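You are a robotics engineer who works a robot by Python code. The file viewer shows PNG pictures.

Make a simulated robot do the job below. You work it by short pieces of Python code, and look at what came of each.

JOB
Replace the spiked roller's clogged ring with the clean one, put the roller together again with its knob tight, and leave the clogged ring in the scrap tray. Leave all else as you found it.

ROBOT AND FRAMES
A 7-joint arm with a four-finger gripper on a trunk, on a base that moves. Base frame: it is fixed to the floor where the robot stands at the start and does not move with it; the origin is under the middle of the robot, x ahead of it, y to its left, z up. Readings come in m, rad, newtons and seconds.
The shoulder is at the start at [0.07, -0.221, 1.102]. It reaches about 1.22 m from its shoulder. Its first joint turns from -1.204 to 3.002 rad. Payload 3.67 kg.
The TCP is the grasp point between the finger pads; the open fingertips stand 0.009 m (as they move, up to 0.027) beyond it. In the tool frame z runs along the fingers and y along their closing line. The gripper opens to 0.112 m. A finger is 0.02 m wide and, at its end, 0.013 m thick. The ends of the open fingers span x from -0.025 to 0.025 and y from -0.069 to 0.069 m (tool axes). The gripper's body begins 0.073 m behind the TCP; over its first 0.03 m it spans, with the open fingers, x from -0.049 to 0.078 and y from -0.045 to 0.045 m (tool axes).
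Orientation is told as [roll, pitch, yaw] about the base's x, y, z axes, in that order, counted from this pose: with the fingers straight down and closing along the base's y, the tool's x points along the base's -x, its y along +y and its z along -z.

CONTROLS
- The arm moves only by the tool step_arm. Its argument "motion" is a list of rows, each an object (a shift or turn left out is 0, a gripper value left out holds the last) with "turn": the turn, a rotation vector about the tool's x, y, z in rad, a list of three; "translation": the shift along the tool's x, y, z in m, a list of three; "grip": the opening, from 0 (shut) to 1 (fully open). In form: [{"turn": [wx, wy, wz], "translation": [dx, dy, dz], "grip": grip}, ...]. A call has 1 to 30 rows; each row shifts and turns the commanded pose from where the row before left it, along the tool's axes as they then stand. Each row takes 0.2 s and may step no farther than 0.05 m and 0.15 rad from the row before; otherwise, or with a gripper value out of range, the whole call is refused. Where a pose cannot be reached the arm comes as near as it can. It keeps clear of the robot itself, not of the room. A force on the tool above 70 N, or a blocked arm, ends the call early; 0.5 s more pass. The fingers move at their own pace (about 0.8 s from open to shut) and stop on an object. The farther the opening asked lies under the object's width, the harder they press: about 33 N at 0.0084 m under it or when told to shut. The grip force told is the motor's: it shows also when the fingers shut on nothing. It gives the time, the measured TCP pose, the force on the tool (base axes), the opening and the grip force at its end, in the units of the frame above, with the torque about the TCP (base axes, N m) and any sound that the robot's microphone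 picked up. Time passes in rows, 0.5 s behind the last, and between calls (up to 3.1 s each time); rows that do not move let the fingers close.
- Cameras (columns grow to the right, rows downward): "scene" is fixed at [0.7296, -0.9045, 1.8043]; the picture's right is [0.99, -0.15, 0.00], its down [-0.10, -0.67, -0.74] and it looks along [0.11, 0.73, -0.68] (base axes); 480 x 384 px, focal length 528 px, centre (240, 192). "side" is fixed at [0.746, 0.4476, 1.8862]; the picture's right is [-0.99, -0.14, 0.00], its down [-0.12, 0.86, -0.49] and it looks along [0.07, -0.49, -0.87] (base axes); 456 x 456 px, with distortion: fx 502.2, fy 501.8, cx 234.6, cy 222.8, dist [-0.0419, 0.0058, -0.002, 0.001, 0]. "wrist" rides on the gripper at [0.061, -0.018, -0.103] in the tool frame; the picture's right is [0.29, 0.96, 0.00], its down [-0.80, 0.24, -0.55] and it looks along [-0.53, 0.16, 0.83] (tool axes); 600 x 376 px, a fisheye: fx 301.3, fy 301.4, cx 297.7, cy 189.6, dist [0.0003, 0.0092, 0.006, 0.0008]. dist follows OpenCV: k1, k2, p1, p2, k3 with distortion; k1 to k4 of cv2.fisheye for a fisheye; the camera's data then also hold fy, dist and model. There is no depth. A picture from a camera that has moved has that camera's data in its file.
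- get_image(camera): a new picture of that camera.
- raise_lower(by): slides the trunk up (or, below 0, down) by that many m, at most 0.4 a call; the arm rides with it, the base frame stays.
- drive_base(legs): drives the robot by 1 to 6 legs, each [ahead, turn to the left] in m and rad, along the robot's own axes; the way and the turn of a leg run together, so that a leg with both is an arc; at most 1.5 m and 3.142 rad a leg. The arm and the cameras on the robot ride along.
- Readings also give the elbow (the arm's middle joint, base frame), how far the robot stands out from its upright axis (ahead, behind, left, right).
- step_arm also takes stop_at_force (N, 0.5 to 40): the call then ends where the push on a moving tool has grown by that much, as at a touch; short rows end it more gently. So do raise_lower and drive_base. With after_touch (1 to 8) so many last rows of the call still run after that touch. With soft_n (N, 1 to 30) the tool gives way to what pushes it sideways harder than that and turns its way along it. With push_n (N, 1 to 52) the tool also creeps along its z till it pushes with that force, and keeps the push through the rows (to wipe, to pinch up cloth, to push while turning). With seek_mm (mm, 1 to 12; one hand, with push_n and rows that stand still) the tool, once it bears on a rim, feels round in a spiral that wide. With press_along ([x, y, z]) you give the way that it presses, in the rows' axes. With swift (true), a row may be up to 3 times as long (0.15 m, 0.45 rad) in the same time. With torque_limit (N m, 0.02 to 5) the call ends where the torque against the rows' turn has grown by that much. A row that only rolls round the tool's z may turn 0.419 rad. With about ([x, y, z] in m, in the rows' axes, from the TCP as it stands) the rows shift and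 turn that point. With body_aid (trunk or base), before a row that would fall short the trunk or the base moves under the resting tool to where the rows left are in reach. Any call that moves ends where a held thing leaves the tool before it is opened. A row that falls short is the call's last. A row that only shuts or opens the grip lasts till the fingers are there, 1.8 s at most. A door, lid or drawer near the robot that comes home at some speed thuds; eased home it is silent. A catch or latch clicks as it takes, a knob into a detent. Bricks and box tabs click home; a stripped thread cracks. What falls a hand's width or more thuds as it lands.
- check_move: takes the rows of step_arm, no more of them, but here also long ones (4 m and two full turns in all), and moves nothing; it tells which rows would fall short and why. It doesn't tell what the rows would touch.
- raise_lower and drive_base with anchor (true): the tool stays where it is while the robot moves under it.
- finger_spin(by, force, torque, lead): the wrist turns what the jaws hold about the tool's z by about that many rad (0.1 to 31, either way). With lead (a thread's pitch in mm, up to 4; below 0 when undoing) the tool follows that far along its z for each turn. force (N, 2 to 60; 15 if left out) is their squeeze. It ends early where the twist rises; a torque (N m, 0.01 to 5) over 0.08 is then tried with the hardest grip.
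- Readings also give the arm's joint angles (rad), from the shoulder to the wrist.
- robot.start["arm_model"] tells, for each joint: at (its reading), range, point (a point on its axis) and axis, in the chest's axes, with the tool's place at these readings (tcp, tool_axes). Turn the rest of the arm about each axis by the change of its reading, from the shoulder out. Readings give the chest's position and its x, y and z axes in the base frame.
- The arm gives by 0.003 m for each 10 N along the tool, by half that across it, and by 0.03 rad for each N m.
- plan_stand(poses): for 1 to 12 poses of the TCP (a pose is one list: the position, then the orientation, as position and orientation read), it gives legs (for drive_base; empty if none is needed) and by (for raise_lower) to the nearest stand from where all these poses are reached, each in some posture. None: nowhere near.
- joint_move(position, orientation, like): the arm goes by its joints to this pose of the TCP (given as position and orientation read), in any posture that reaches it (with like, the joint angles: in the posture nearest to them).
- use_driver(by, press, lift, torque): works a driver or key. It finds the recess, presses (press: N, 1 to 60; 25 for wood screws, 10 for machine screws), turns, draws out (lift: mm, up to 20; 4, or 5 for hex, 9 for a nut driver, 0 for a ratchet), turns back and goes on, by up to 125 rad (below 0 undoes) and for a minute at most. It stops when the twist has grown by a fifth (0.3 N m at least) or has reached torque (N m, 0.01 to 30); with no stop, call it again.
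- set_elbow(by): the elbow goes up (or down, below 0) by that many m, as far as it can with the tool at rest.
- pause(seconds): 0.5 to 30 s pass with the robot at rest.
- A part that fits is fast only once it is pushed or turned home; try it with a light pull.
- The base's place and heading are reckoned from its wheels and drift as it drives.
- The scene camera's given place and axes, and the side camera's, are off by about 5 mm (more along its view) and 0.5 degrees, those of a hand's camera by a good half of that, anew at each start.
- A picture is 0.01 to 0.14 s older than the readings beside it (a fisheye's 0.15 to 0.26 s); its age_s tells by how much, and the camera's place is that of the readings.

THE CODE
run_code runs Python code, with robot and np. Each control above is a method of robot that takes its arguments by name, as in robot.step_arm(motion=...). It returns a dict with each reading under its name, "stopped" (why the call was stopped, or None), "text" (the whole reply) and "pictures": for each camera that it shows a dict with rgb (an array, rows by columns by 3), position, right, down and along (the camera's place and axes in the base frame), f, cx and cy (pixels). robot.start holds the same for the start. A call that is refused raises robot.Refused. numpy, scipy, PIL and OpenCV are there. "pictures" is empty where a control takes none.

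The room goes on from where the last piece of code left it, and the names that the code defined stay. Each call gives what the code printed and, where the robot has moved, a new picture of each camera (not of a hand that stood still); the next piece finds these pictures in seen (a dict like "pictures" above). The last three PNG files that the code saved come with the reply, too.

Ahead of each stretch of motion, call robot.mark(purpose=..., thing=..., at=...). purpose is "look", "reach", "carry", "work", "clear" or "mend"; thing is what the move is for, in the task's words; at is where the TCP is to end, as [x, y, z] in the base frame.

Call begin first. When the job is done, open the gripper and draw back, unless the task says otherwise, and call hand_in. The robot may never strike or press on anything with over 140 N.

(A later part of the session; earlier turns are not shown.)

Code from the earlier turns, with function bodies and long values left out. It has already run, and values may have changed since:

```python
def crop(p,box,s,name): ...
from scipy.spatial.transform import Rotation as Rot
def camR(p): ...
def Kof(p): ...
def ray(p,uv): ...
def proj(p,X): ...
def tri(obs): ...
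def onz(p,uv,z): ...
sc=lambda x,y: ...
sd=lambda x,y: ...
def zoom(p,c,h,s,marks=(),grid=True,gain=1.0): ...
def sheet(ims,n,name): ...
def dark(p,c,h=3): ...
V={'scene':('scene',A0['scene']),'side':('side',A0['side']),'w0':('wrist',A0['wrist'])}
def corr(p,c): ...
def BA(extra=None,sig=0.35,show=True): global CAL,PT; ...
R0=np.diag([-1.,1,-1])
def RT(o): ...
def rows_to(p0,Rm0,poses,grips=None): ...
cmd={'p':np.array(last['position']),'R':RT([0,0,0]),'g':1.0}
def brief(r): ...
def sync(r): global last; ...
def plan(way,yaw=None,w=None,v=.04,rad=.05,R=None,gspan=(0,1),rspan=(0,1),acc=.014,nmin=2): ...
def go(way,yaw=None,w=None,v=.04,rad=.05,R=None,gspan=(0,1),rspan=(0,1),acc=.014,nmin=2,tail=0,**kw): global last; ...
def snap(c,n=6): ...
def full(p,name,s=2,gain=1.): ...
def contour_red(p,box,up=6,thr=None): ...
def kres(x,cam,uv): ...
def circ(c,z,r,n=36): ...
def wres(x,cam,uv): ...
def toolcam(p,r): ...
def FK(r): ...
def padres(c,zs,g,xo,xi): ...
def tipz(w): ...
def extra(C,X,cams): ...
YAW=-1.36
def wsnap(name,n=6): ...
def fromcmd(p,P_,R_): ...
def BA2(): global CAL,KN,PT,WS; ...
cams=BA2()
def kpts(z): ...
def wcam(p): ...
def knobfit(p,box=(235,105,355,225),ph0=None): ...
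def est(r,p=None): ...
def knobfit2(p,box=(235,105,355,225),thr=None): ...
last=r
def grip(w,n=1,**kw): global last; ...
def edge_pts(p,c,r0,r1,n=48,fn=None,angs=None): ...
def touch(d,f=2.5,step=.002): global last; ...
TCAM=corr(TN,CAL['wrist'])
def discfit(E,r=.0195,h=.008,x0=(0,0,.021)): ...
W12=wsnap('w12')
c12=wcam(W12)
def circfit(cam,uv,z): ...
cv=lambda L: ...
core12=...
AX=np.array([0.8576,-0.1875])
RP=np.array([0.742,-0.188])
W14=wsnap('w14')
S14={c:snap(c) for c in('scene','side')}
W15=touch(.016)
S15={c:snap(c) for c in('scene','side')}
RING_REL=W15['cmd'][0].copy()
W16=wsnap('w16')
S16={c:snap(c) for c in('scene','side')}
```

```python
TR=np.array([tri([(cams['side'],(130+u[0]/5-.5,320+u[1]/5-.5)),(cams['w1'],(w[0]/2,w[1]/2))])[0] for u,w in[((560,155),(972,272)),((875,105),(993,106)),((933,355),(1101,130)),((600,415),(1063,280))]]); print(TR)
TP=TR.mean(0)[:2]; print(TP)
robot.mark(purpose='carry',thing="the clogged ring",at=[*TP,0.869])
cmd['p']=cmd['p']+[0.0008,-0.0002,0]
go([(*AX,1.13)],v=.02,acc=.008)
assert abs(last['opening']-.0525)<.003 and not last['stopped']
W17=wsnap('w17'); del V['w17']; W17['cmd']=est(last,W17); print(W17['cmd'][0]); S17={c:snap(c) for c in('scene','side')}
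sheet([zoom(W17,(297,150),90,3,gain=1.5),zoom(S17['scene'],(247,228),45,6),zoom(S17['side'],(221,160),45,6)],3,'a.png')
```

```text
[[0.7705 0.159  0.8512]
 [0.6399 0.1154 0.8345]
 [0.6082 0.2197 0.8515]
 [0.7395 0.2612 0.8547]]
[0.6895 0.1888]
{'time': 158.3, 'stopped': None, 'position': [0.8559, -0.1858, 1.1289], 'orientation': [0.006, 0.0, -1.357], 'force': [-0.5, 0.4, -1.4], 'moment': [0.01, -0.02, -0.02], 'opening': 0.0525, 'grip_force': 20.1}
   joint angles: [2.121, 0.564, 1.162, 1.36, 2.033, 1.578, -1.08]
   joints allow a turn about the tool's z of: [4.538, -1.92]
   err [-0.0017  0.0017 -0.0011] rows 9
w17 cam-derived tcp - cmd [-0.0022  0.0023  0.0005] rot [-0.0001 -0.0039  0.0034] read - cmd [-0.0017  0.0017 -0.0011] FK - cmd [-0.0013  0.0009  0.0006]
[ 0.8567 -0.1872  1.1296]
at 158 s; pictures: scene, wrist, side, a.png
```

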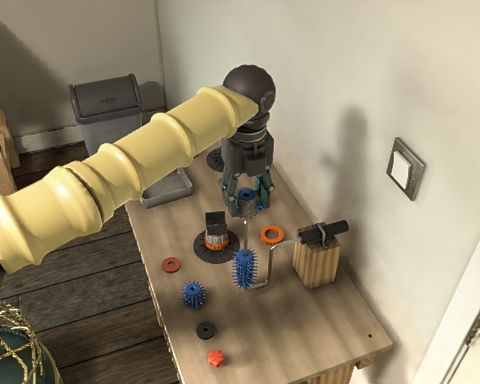

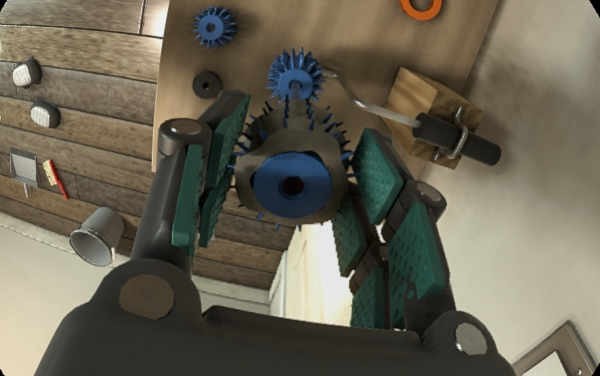

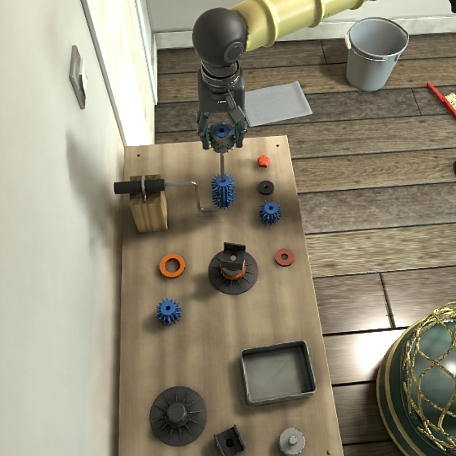

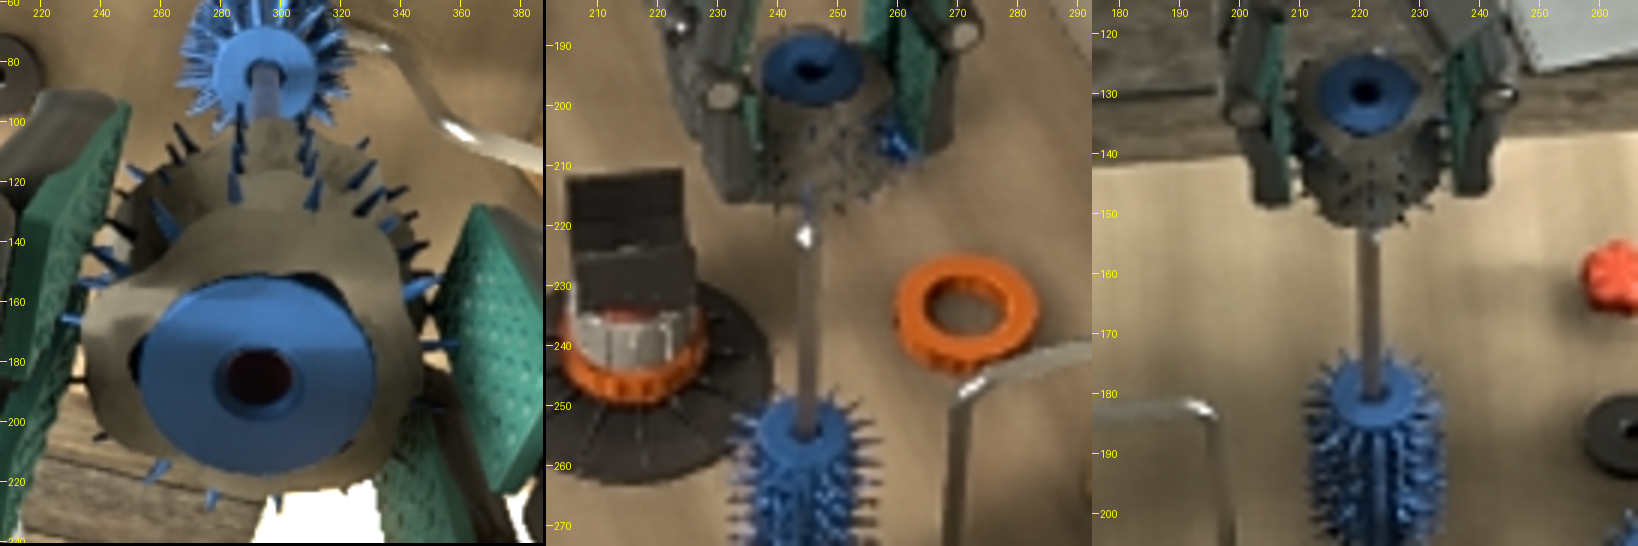

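```python
go([(0.82,-0.10,1.125),(*TP,1.0),(*TP,0.882)],yaw=YAW,v=.045,rad=.07)
W18=touch(.022)
S18={c:snap(c) for c in('scene','side')}
sheet([zoom(W18,(297,170),135,2,gain=1.5),zoom(S18['side'],proj(cams['side'],[*TP,.85]),45,6),zoom(S18['scene'],proj(cams['scene'],[*TP,.85]),45,6)],3,'a.png')
```

```text
{'time': 161.7, 'stopped': None, 'position': [0.688, 0.1912, 0.8801], 'orientation': [0.006, 0.0, -1.357], 'force': [-0.1, -0.4, -0.5], 'moment': [0.0, 0.04, 0.01], 'opening': 0.0525, 'grip_force': 19.5}
   joint angles: [1.939, 0.098, 1.127, 1.62, 1.943, 1.173, -0.422]
   joints allow a turn about the tool's z of: [3.84, -2.618]
   err [-0.0015  0.0024 -0.0019] rows 15
{'time': 163.9, 'stopped': "stopped in row 9: the force on the tool changed by as much as was asked; the commanded pose now lies on the row's line, as far along as the tool got", 'position': [0.6898, 0.1905, 0.8681], 'orientation': [0.006, 0.0, -1.357], 'force': [0.5, -0.5, 0.5], 'moment': [0.0, 0.0, -0.03], 'opening': 0.0525, 'grip_force': 19.3}
   joint angles: [1.925, 0.098, 1.117, 1.621, 1.929, 1.159, -0.417]
   joints allow a turn about the tool's z of: [3.84, -2.618]
   stopped in row 9: the force on the tool changed by as much as was asked; the commanded pose now lies on the row's line, as far along as the tool got
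est [0.6901 0.1889 0.8682] [ 0.0061 -0.0006 -1.3597]
at 164 s; pictures: scene, wrist, side, a.png
```

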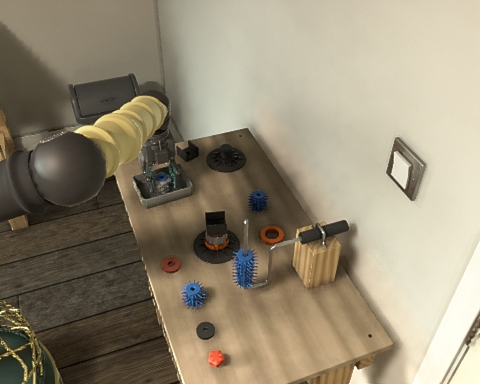

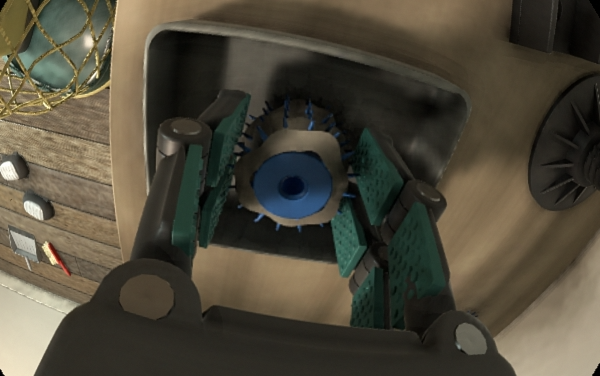

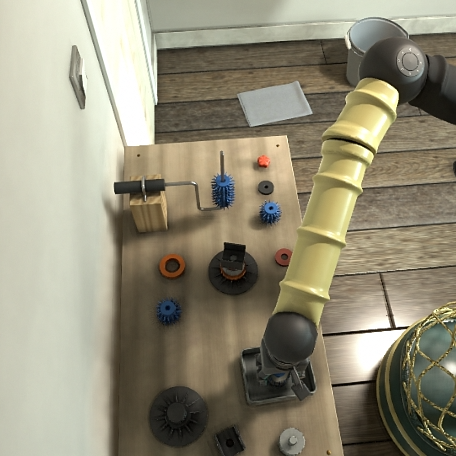

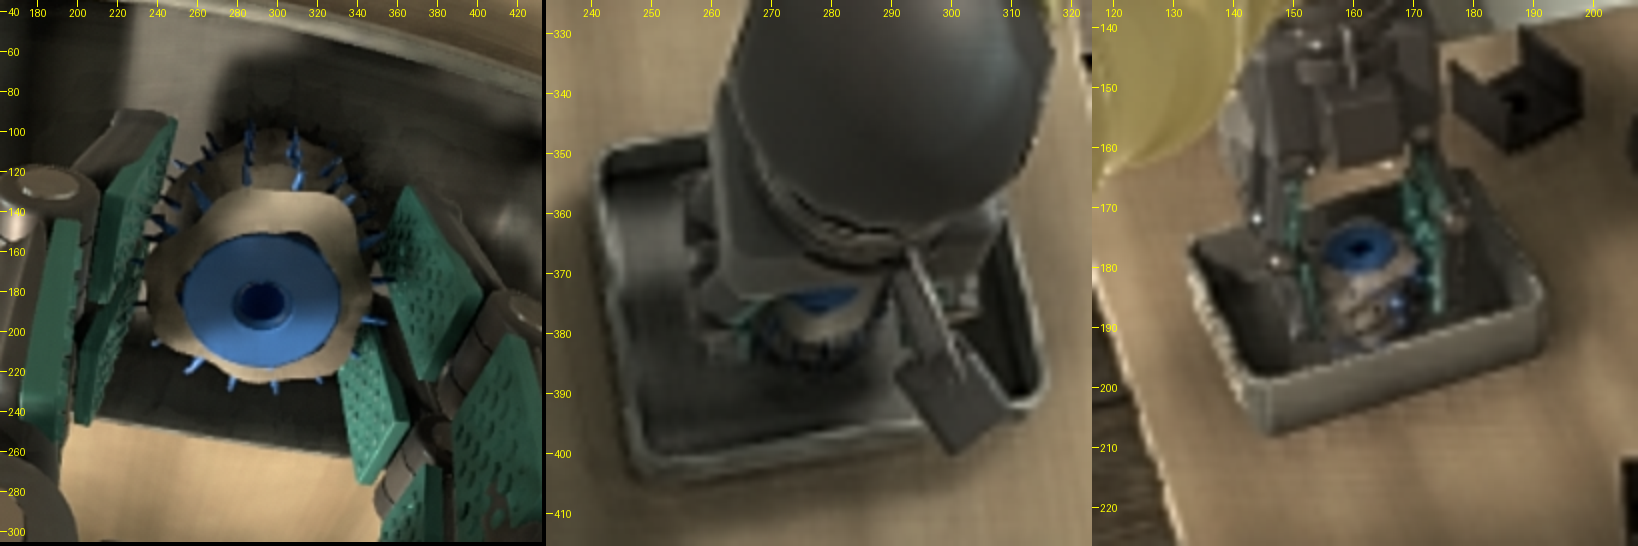

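```python
robot.mark(purpose='clear',thing="the clogged ring",at=[*TP,0.94])
grip(.068)
CP=np.array([0.9369,0.0912])
robot.mark(purpose='reach',thing="the clean ring",at=[*CP,0.865])
go([(*TP,0.955),(*CP,0.955),(*CP,0.905)],yaw=YAW,w=.076,v=.045,rad=.035,gspan=(.25,.8))
W19=wsnap('w19'); del V['w19']; W19['cmd']=est(last,W19); print(W19['cmd'][0]); S19={c:snap(c) for c in('scene','side')}
sheet([zoom(W19,(295,135),60,6,gain=1.5),zoom(W12,(295,135),60,6,gain=1.5)],2,'a.png')
```

```text
{'time': 164.4, 'stopped': None, 'position': [0.6879, 0.1919, 0.868], 'orientation': [0.006, 0.0, -1.357], 'force': [-0.6, 0.0, -0.3], 'moment': [0.01, 0.0, 0.02], 'opening': 0.0681, 'grip_force': 0.0}
   mean force: [0.12, 0.13, 0.2]
   joint angles: [1.925, 0.096, 1.117, 1.621, 1.929, 1.159, -0.415]
   joints allow a turn about the tool's z of: [3.84, -2.618]
{'time': 167.3, 'stopped': None, 'position': [0.9362, 0.0925, 0.9071], 'orientation': [0.009, 0.002, -1.356], 'force': [-0.6, -0.4, -0.5], 'moment': [0.0, -0.03, 0.01], 'opening': 0.0761, 'grip_force': 0.0}
   joint angles: [1.792, 0.075, 1.157, 0.969, 1.979, 1.375, -0.979]
   joints allow a turn about the tool's z of: [4.189, -1.92]
   err [-0.0007  0.0013  0.0021] rows 12
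w19 cam-derived tcp - cmd [-0.0011  0.0016  0.0017] rot [ 0.004  -0.0083  0.0043] read - cmd [-0.0007  0.0013  0.0021] FK - cmd [-0.0014  0.0015  0.0016]
[0.9367 0.0913 0.9064]
at 167 s; pictures: scene, wrist, side, a.png
```

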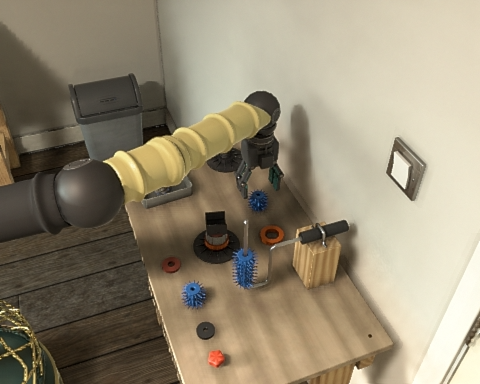

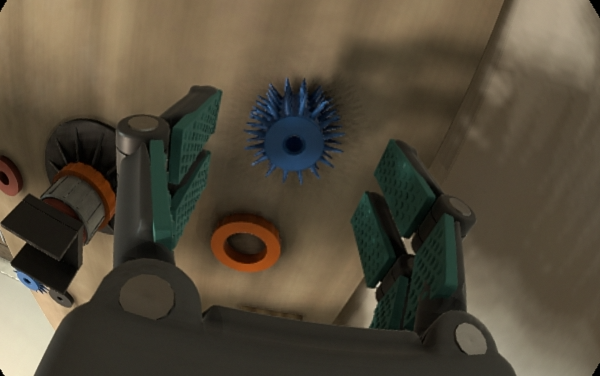

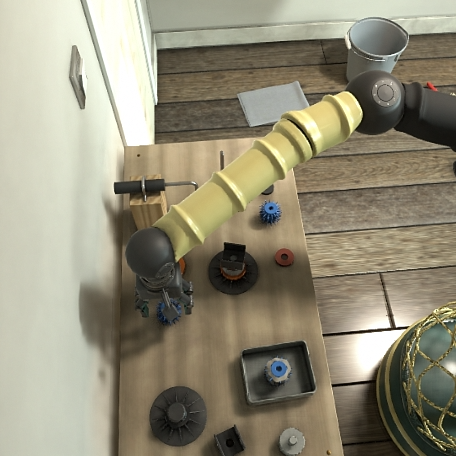

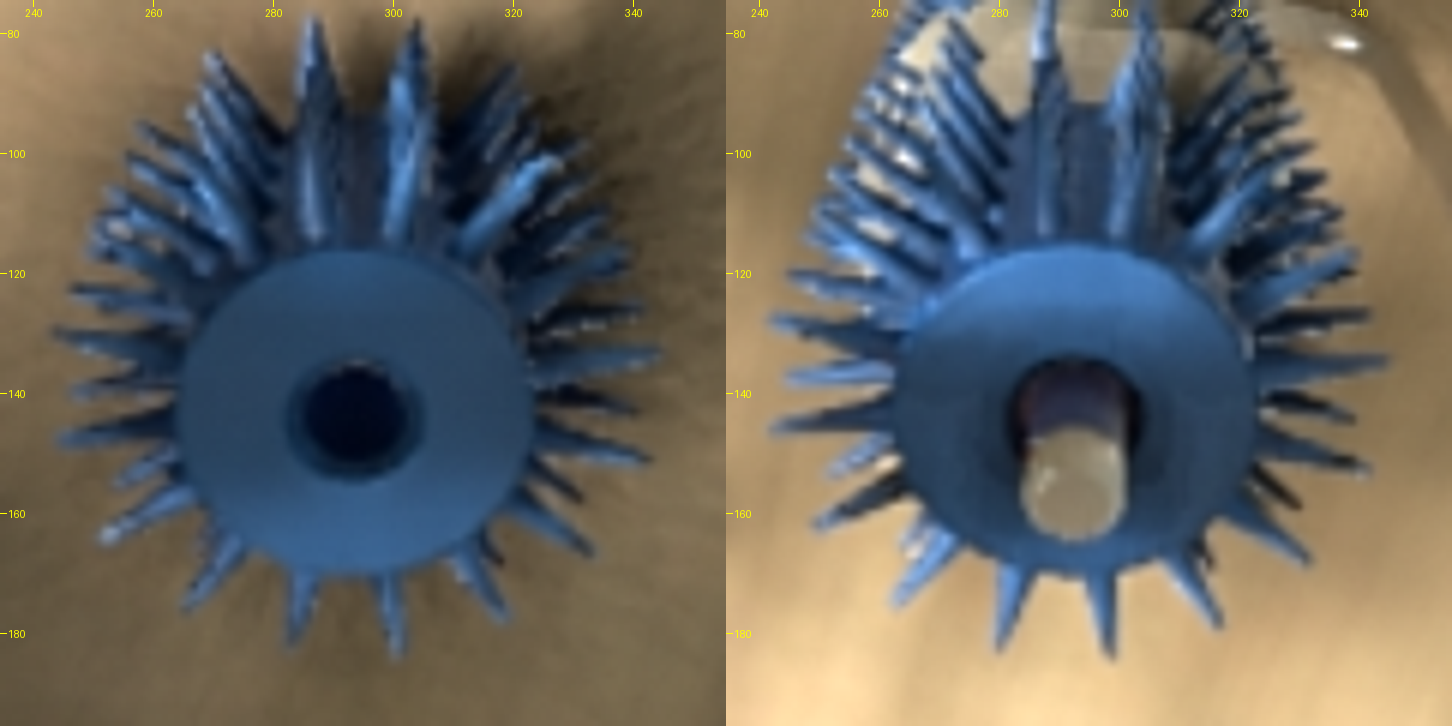

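```python
core19=cv([(175,420),(195,335),(255,272),(352,249),(440,265),(505,322),(536,410),(520,490),(460,550),(352,578),(250,548),(190,485)])
x19,_=circfit(wcam(W19),core19,0.8635); x12,_=circfit(c12,core12,1.045); print(x19,x12)
tgt=x19[:2]-(x12[:2]-AX)
cmd['p']=W19['cmd'][0].copy()-[0,0,.001]
go([(*tgt,0.866)],yaw=YAW,w=.070,v=.02)
grip(.046)
W20=wsnap('w20'); del V['w20']; W20['cmd']=est(last,W20); print(W20['cmd'][0])
sheet([zoom(p,(293,185),50,6,gain=g) for p,g in((W20,2),(W14,1.5),(W17,1.5))],3,'a.png')
```

```text
[0.9377 0.0908 0.0159] [ 0.8578 -0.1878  0.0158]
{'time': 168.9, 'stopped': None, 'position': [0.9378, 0.0942, 0.8654], 'orientation': [0.005, 0.003, -1.357], 'force': [1.0, 0.0, 0.3], 'moment': [0.01, 0.0, -0.04], 'opening': 0.07, 'grip_force': 0.0}
   joint angles: [1.749, 0.07, 1.145, 0.96, 1.962, 1.34, -0.979]
   joints allow a turn about the tool's z of: [4.189, -1.92]
   err [ 0.0003  0.0031 -0.0006] rows 4
{'time': 169.7, 'stopped': None, 'position': [0.9357, 0.0936, 0.8663], 'orientation': [0.005, 0.003, -1.357], 'force': [0.4, 0.1, 0.5], 'moment': [0.06, 0.03, -0.02], 'opening': 0.0518, 'grip_force': 18.9}
   mean force: [0.22, -0.31, 0.32]
   joint angles: [1.749, 0.07, 1.145, 0.96, 1.962, 1.34, -0.979]
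   joints allow a turn about the tool's z of: [4.189, -1.92]
w20 cam-derived tcp - cmd [-0.0023  0.0023  0.0006] rot [ 0.0042 -0.0047  0.0049] read - cmd [-0.0018  0.0025  0.0003] FK - cmd [-0.0007  0.0017  0.0003]
[0.9368 0.092  0.866 ]
at 170 s; pictures: scene, wrist, side, a.png
```

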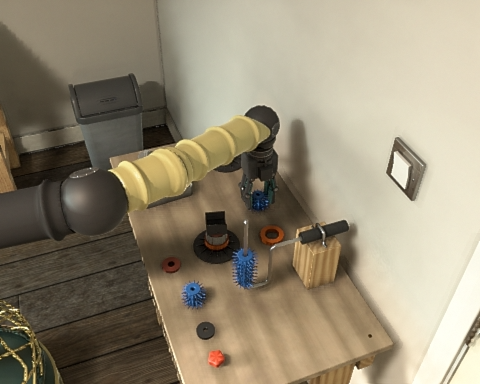

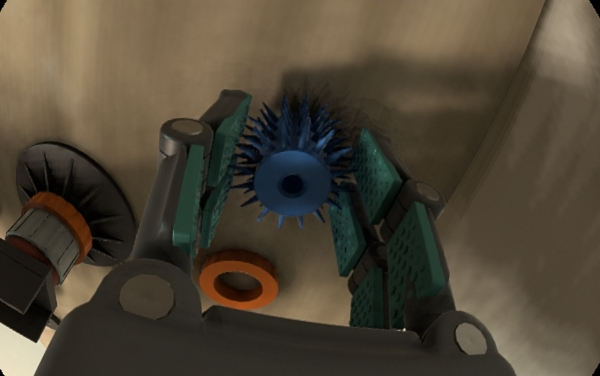

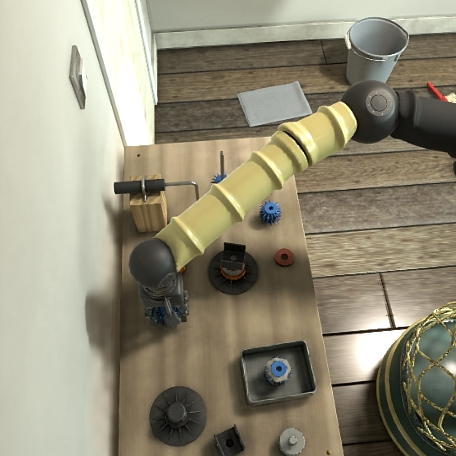

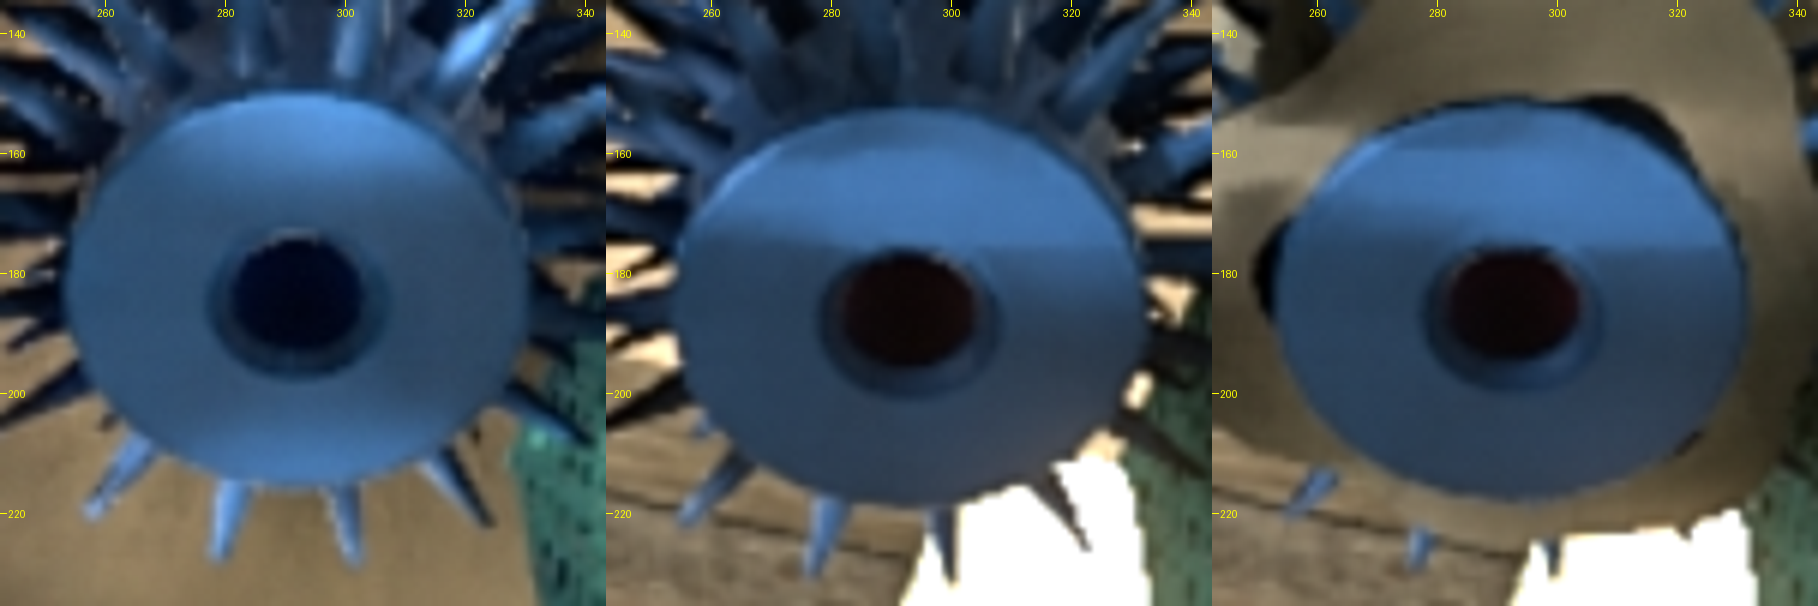

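```python
robot.mark(purpose='carry',thing="the clean ring",at=[*AX,1.002])
cmd['p']=cmd['p']+[-0.0004,0.0006,0]
go([(*tgt,0.99),(0.885,-0.09,1.138),(*AX,1.138),(*AX,1.116)],yaw=YAW,v=.04,rad=.06)
W21=wsnap('w21'); del V['w21']; W21['cmd']=est(last,W21); print(W21['cmd'][0]); S21={c:snap(c) for c in('scene','side')}
sheet([zoom(W21,(297,150),90,3,gain=1.5),zoom(S21['scene'],(247,215),25,10,gain=1.5),zoom(S21['side'],(221,148),25,10,gain=1.5)],3,'a.png')
```

```text
{'time': 173.8, 'stopped': None, 'position': [0.8569, -0.1846, 1.1171], 'orientation': [0.006, -0.002, -1.356], 'force': [0.6, -0.5, -0.3], 'moment': [0.01, 0.03, 0.0], 'opening': 0.0518, 'grip_force': 19.2}
   joint angles: [2.096, 0.571, 1.176, 1.372, 2.011, 1.571, -1.072]
   joints allow a turn about the tool's z of: [4.538, -1.92]
   err [-0.0007  0.0029  0.0011] rows 15
w21 cam-derived tcp - cmd [-0.001   0.0024  0.0021] rot [-0.0028 -0.0056  0.0042] read - cmd [-0.0007  0.0029  0.0011] FK - cmd [-0.0016  0.0018 -0.0006]
[ 0.8574 -0.1865  1.1165]
at 174 s; pictures: scene, wrist, side, a.png
```

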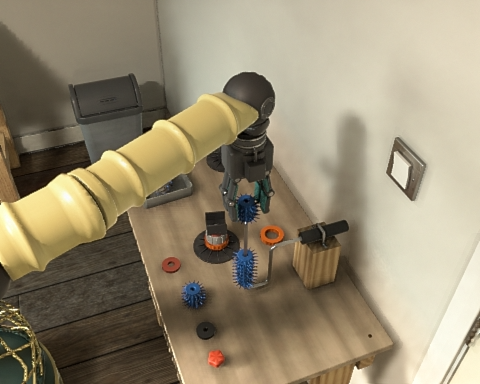

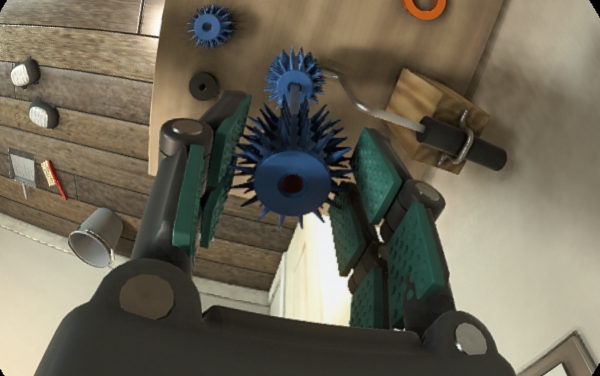

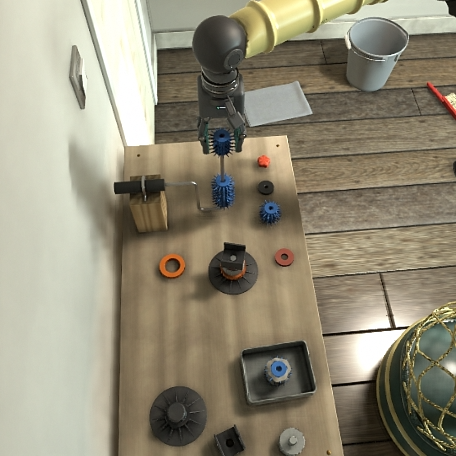

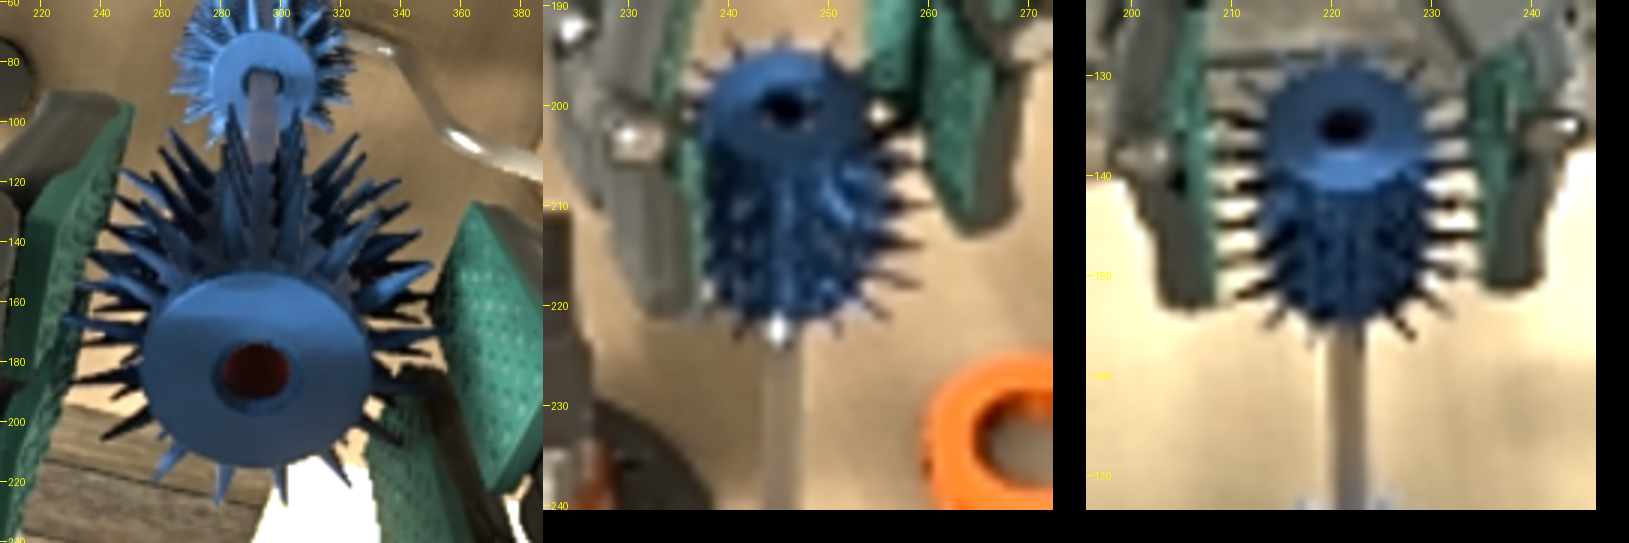

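```python
def hole(p,c,h=3,ch=2):
    g=np.asarray(p['rgb'],float)[...,ch]; x,y=int(round(c[0])),int(round(c[1]))
    w=g[y-h:y+h+1,x-h:x+h+1]; w=np.clip((np.percentile(w,60)+w.min())/2+3-w,0,None); yy,xx=np.mgrid[y-h:y+h+1,x-h:x+h+1]
    return (float((w*xx).sum()/w.sum()),float((w*yy).sum()/w.sum()))
def bore(S,z):
    X=[*AX,z]; us=[hole(S[c],hole(S[c],proj(cams[c],X))) for c in('scene','side')]
    return tri([(cams[c],u) for c,u in zip(('scene','side'),us)]),np.round(us,2).tolist()
for n,S,z,W in(('14',S14,1.128,W14),('17',S17,1.127,W17),('21',S21,1.113,W21)): print(n,bore(S,z),W['cmd'][0])
def ringtool(p,c,z):
    E=edge_pts(p,c,12,18,fn=lambda a:a[...,2],angs=np.radians(np.arange(0,181,15))); return circfit(TCAM,E,z)
print(onz(TCAM,(292,184.8),.0028),onz(TCAM,(292.7,186.8),.0028),onz(TCAM,(293,188),0.0))
```

```text
14 ((array([ 0.8572, -0.1888,  1.1269]), [array([-0.1,  0. ]), array([-0.1, -0. ])]), [[246.3, 195.26], [221.16, 129.4]]) [ 0.8573 -0.1889  1.1286]
17 ((array([ 0.8566, -0.1873,  1.1272]), [array([ 0.1, -0. ]), array([0.1, 0. ])]), [[245.65, 194.66], [221.14, 129.88]]) [ 0.8567 -0.1872  1.1296]
21 ((array([ 0.8568, -0.1871,  1.1117]), [array([-0.,  0.]), array([-0., -0.])]), [[245.72, 200.49], [221.3, 135.17]]) [ 0.8574 -0.1865  1.1165]
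[-0.0001 -0.0001  0.0028] [-0.001   0.0004  0.0028] [0.0003 0.0002 0.    ]
at 174 s; pictures: none, as the robot has not moved
```

```python
def slide(dxy,z1,f=5,lead_in=.018):
    global last
    p0=cmd['p'].copy(); q=p0+[*dxy,0]; zs=list(p0[2]-np.arange(.003,lead_in+1e-6,.003))
    while zs[-1]-.006>z1+.008: zs.append(zs[-1]-.006)
    while zs[-1]>z1: zs.append(zs[-1]-.002)
    rows=rows_to(p0,cmd['R'],[(np.array([q[0],q[1],z]),cmd['R']) for z in zs]); print(len(rows))
    for i in range(0,len(rows),30):
        r=robot.step_arm(motion=rows[i:i+30],stop_at_force=f)
        if r['stopped']: break
    brief(r); last=r
    p=snap('wrist'); p['cmd']=est(r,p); p['read']=r
    cmd['p']=np.array([q[0],q[1],p['cmd'][0][2] if r['stopped'] else zs[-1]])
    print('est',p['cmd'][0],Rot.from_matrix(p['cmd'][1]@R0).as_euler('xyz')); return p
W22=slide((.0006,-.0006),0.997)
S22={c:snap(c) for c in('scene','side')}
sheet([zoom(W22,(297,170),90,3,gain=1.5),zoom(S22['scene'],(247,240),35,7,gain=1.5),zoom(S22['side'],(221,168),35,7,gain=1.5)],3,'a.png')
```

```text
27
{'time': 180.1, 'stopped': "stopped in row 26: the force on the tool changed by as much as was asked; the commanded pose now lies on the row's line, as far along as the tool got", 'position': [0.8578, -0.1864, 1.0044], 'orientation': [0.006, 0.0, -1.356], 'force': [-1.1, 0.9, 1.1], 'moment': [0.07, 0.03, -0.02], 'opening': 0.0518, 'grip_force': 19.6}
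   joint angles: [2.0, 0.599, 1.129, 1.452, 1.943, 1.431, -1.035]
   joints allow a turn about the tool's z of: [4.538, -1.92]
   stopped in row 26: the force on the tool changed by as much as was asked; the commanded pose now lies on the row's line, as far along as the tool got
est [ 0.858  -0.1878  1.004 ] [ 0.0046 -0.0005 -1.3579]
at 180 s; pictures: scene, wrist, side, a.png
```

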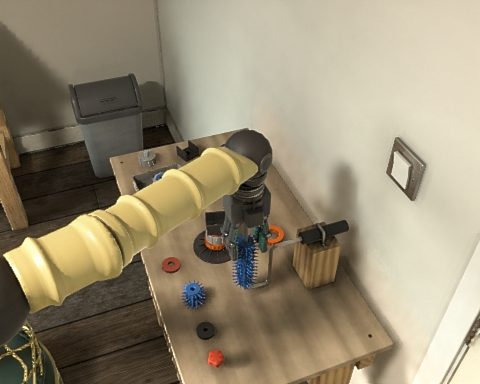

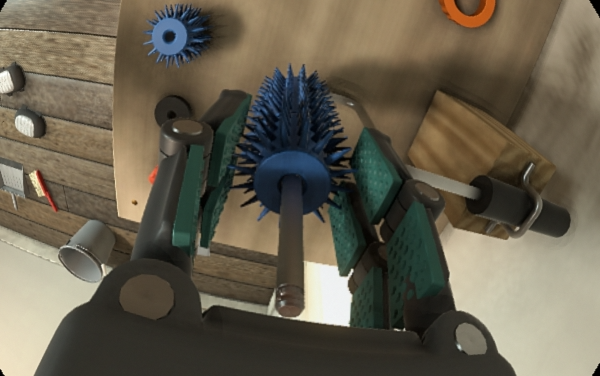

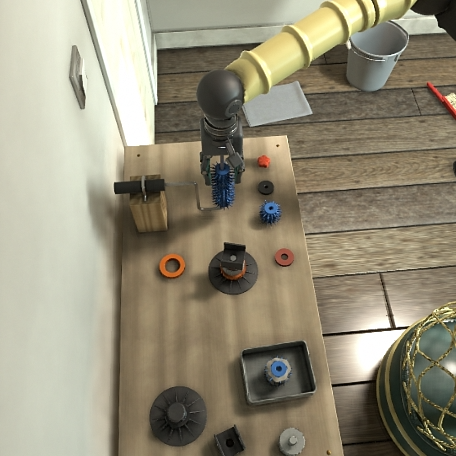

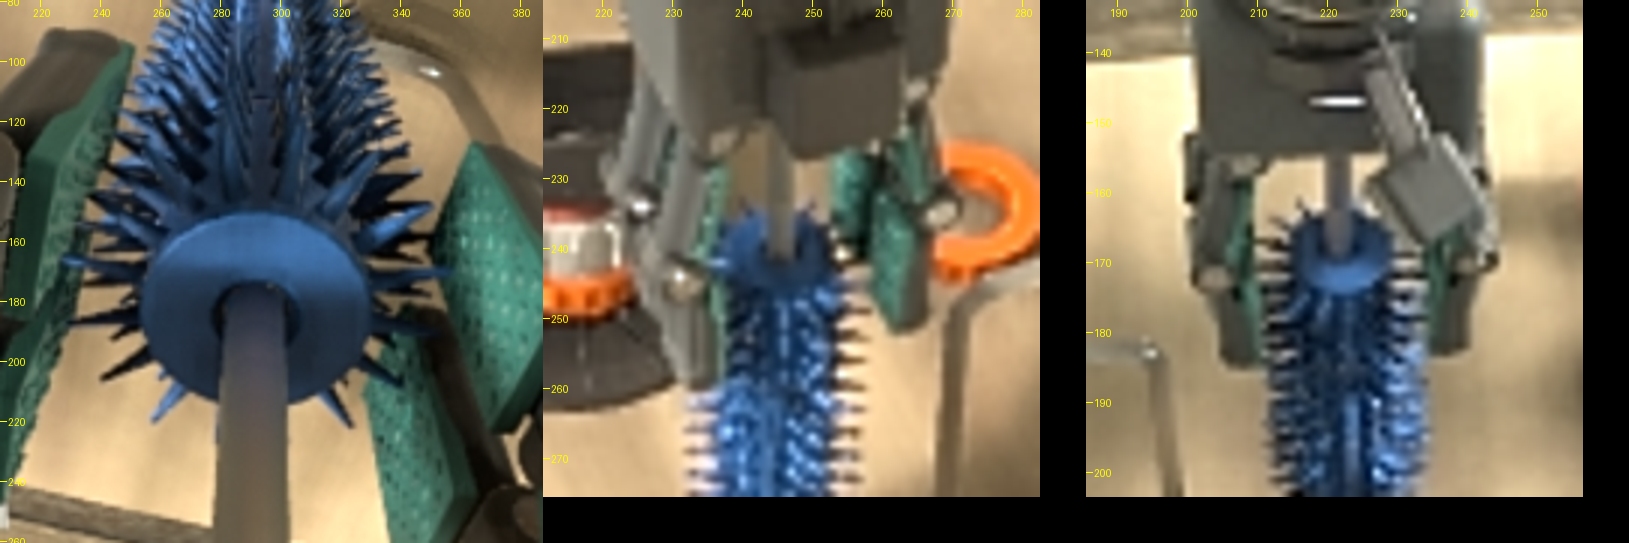

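```python
robot.mark(purpose='clear',thing="the clean ring",at=[*AX,1.11])
grip(.070)
cmd['p'][:2]=AX+[0.0002,-0.0002]
print(onz(cams['side'],hole(S22['side'],(270.3,208)),.8632),RING_REL, tri([(cams[c],hole(S22[c],hole(S22[c],proj(cams[c],[.744,-.189,.863])))) for c in('scene','side')]))
robot.mark(purpose='reach',thing="the top blue ring",at=RING_REL.tolist())
rp=RING_REL[:2]+[-0.0012,0.0005]
go([(*cmd['p'][:2],1.112),(*rp,1.112),(*rp,0.8655)],yaw=YAW,v=.04,rad=.035)
grip(.046)
W23=wsnap('w23'); del V['w23']; W23['cmd']=est(last,W23); print(W23['cmd'][0]); S23={c:snap(c) for c in('scene','side')}
sheet([zoom(p,(293,185),50,6,gain=g) for p,g in((W23,1.5),(W21,1.5))]+[zoom(S23['scene'],(246,245),37,8)],3,'a.png')
```

```text
{'time': 180.7, 'stopped': None, 'position': [0.8582, -0.1862, 1.0039], 'orientation': [0.004, 0.0, -1.356], 'force': [-0.6, 0.0, -0.2], 'moment': [0.0, 0.02, -0.03], 'opening': 0.07, 'grip_force': 0.0}
   mean force: [-0.28, 0.63, 0.41]
   joint angles: [2.0, 0.597, 1.129, 1.452, 1.943, 1.431, -1.035]
   joints allow a turn about the tool's z of: [4.538, -1.92]
[ 0.7434 -0.1873  0.8632] [ 0.7441 -0.1896  0.8632] (array([ 0.7427, -0.189 ,  0.8604]), [array([ 0.3, -0. ]), array([0.3, 0. ])])
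{'time': 183.9, 'stopped': None, 'position': [0.7425, -0.1884, 0.8635], 'orientation': [0.004, 0.0, -1.356], 'force': [0.0, -0.1, 0.4], 'moment': [0.0, -0.02, -0.04], 'opening': 0.07, 'grip_force': 0.0}
   joint angles: [1.946, 0.73, 1.026, 1.817, 1.78, 1.23, -0.81]
   joints allow a turn about the tool's z of: [4.363, -2.094]
   err [-0.0004  0.0007 -0.002 ] rows 14
{'time': 185.4, 'stopped': None, 'position': [0.7424, -0.1877, 0.8641], 'orientation': [0.004, 0.002, -1.356], 'force': [0.6, 0.9, 1.1], 'moment': [0.02, 0.02, -0.05], 'opening': 0.0522, 'grip_force': 19.8}
   mean force: [-0.05, 0.19, 0.72]
   joint angles: [1.946, 0.73, 1.028, 1.819, 1.78, 1.23, -0.81]
   joints allow a turn about the tool's z of: [4.363, -2.094]
w23 cam-derived tcp - cmd [-0.0013  0.0024 -0.0008] rot [ 0.0025 -0.0037  0.0051] read - cmd [-0.0005  0.0014 -0.0014] FK - cmd [-0.0013  0.0019 -0.002 ]
[ 0.7427 -0.1885  0.8637]
at 185 s; pictures: scene, wrist, side, a.png
```

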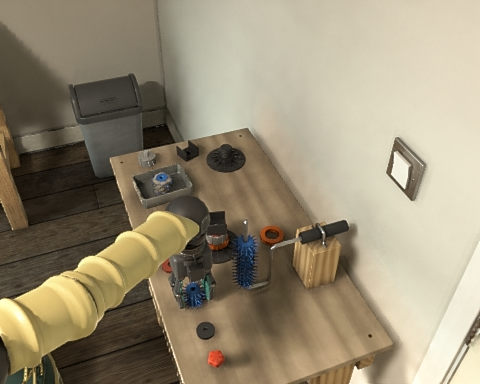

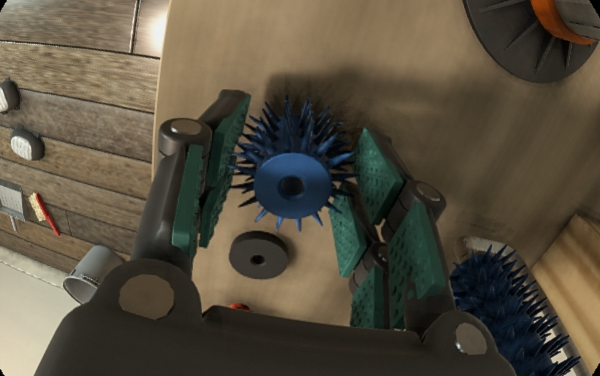

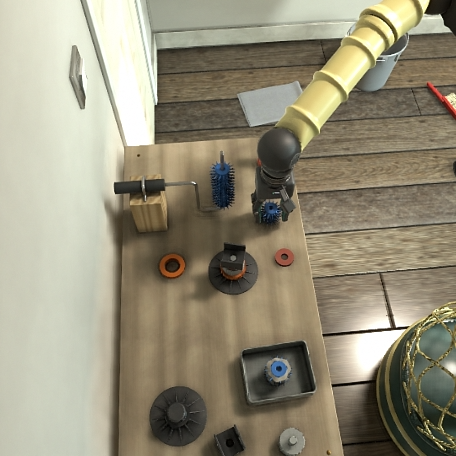

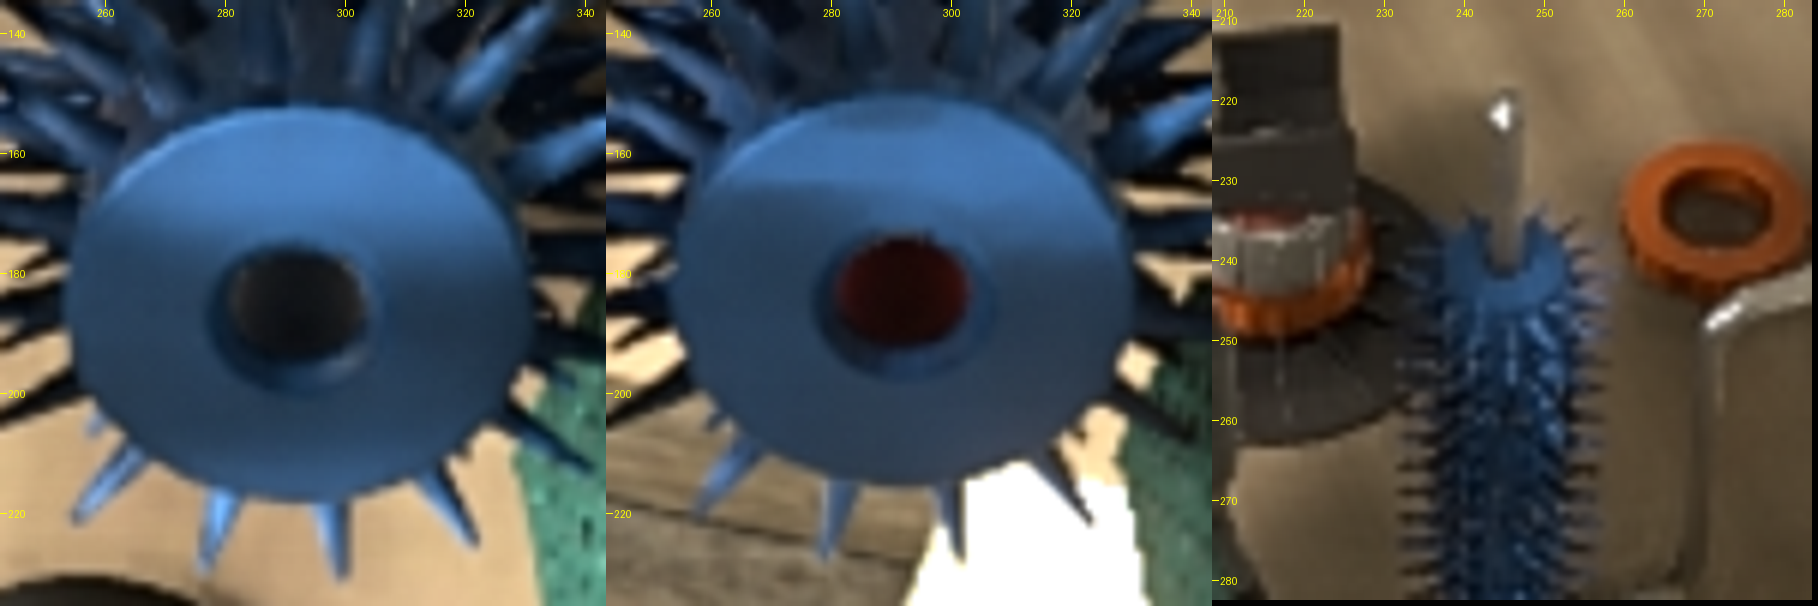

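```python
robot.mark(purpose='carry',thing="the top blue ring",at=[*AX,1.046])
go([(*rp,1.135),(*AX,1.135),(*AX,1.113)],yaw=YAW,v=.04,rad=.04)
W24=wsnap('w24'); del V['w24']; W24['cmd']=est(last,W24); print(W24['cmd'][0]); S24={c:snap(c) for c in('scene','side')}
b=bore(S24,1.112); print(b)
sheet([zoom(W24,(297,150),90,3,gain=1.5),zoom(S24['scene'],(247,215),25,10,gain=1.5),zoom(S24['side'],(221,148),25,10,gain=1.5)],3,'a.png')
```

```text
{'time': 188.4, 'stopped': None, 'position': [0.8574, -0.1868, 1.1108], 'orientation': [0.002, 0.002, -1.356], 'force': [0.3, -0.2, -0.5], 'moment': [0.0, -0.03, 0.01], 'opening': 0.0522, 'grip_force': 20.2}
   joint angles: [2.096, 0.574, 1.166, 1.377, 2.016, 1.56, -1.075]
   joints allow a turn about the tool's z of: [4.538, -1.92]
   err [-0.0002  0.0007 -0.0022] rows 13
w24 cam-derived tcp - cmd [-0.0027  0.001  -0.0017] rot [ 0.003  -0.0046  0.0035] read - cmd [-0.0002  0.0007 -0.0022] FK - cmd [-0.0018  0.0003 -0.0035]
[ 0.857  -0.1881  1.1101]
((array([ 0.8574, -0.1887,  1.1081]), [array([ 0.1, -0. ]), array([0., 0.])]), [[246.08, 202.47], [221.1, 135.66]])
at 188 s; pictures: scene, wrist, side, a.png
```

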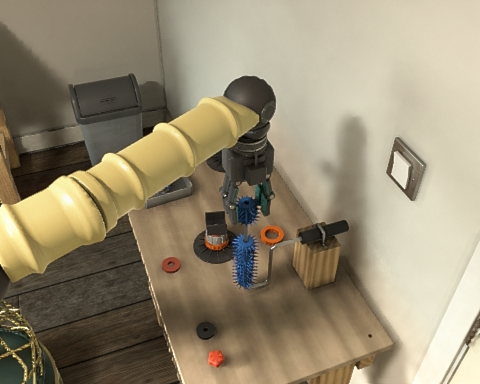

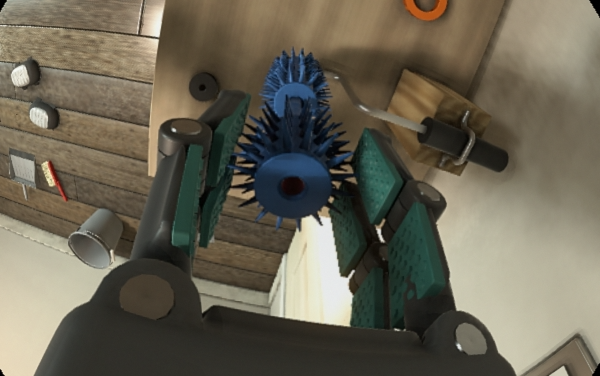

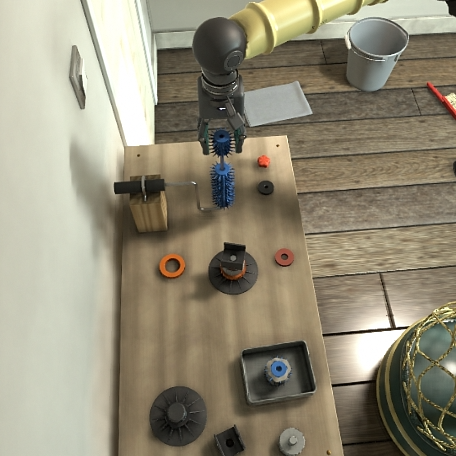

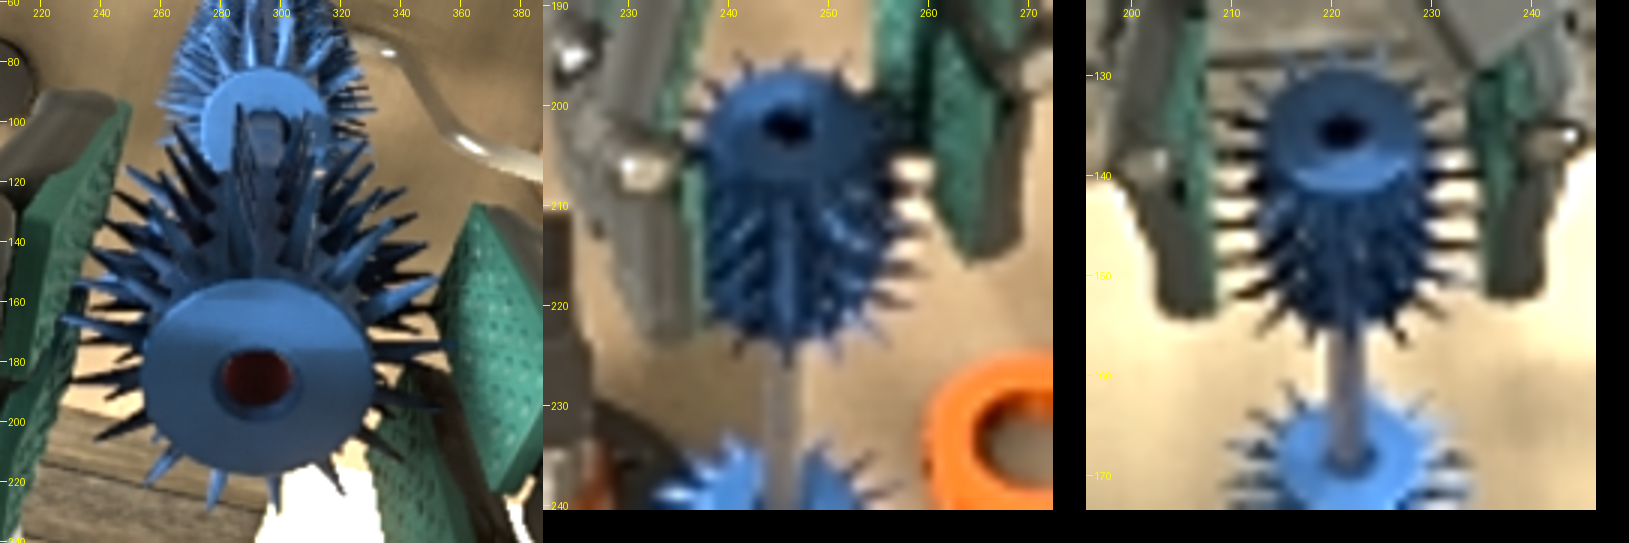

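```python
cmd['p'][2]=W24['cmd'][0][2]
W25=slide((.0001,.0010),1.039)
S25={c:snap(c) for c in('scene','side')}
sheet([zoom(W25,(297,170),90,3,gain=1.5),zoom(S25['scene'],(247,240),35,7,gain=1.5),zoom(S25['side'],(221,168),35,7,gain=1.5)],3,'a.png')
```

```text
19
{'time': 192.9, 'stopped': "stopped in row 18: the force on the tool changed by as much as was asked; the commanded pose now lies on the row's line, as far along as the tool got", 'position': [0.8576, -0.187, 1.0466], 'orientation': [0.004, 0.002, -1.356], 'force': [0.0, 0.4, 1.1], 'moment': [0.04, -0.06, -0.01], 'opening': 0.0522, 'grip_force': 19.4}
   joint angles: [2.044, 0.59, 1.14, 1.429, 1.977, 1.478, -1.049]
   joints allow a turn about the tool's z of: [4.538, -1.92]
   stopped in row 18: the force on the tool changed by as much as was asked; the commanded pose now lies on the row's line, as far along as the tool got
est [ 0.8574 -0.1878  1.0464] [ 0.0043  0.0005 -1.3573]
at 193 s; pictures: scene, wrist, side, a.png
```

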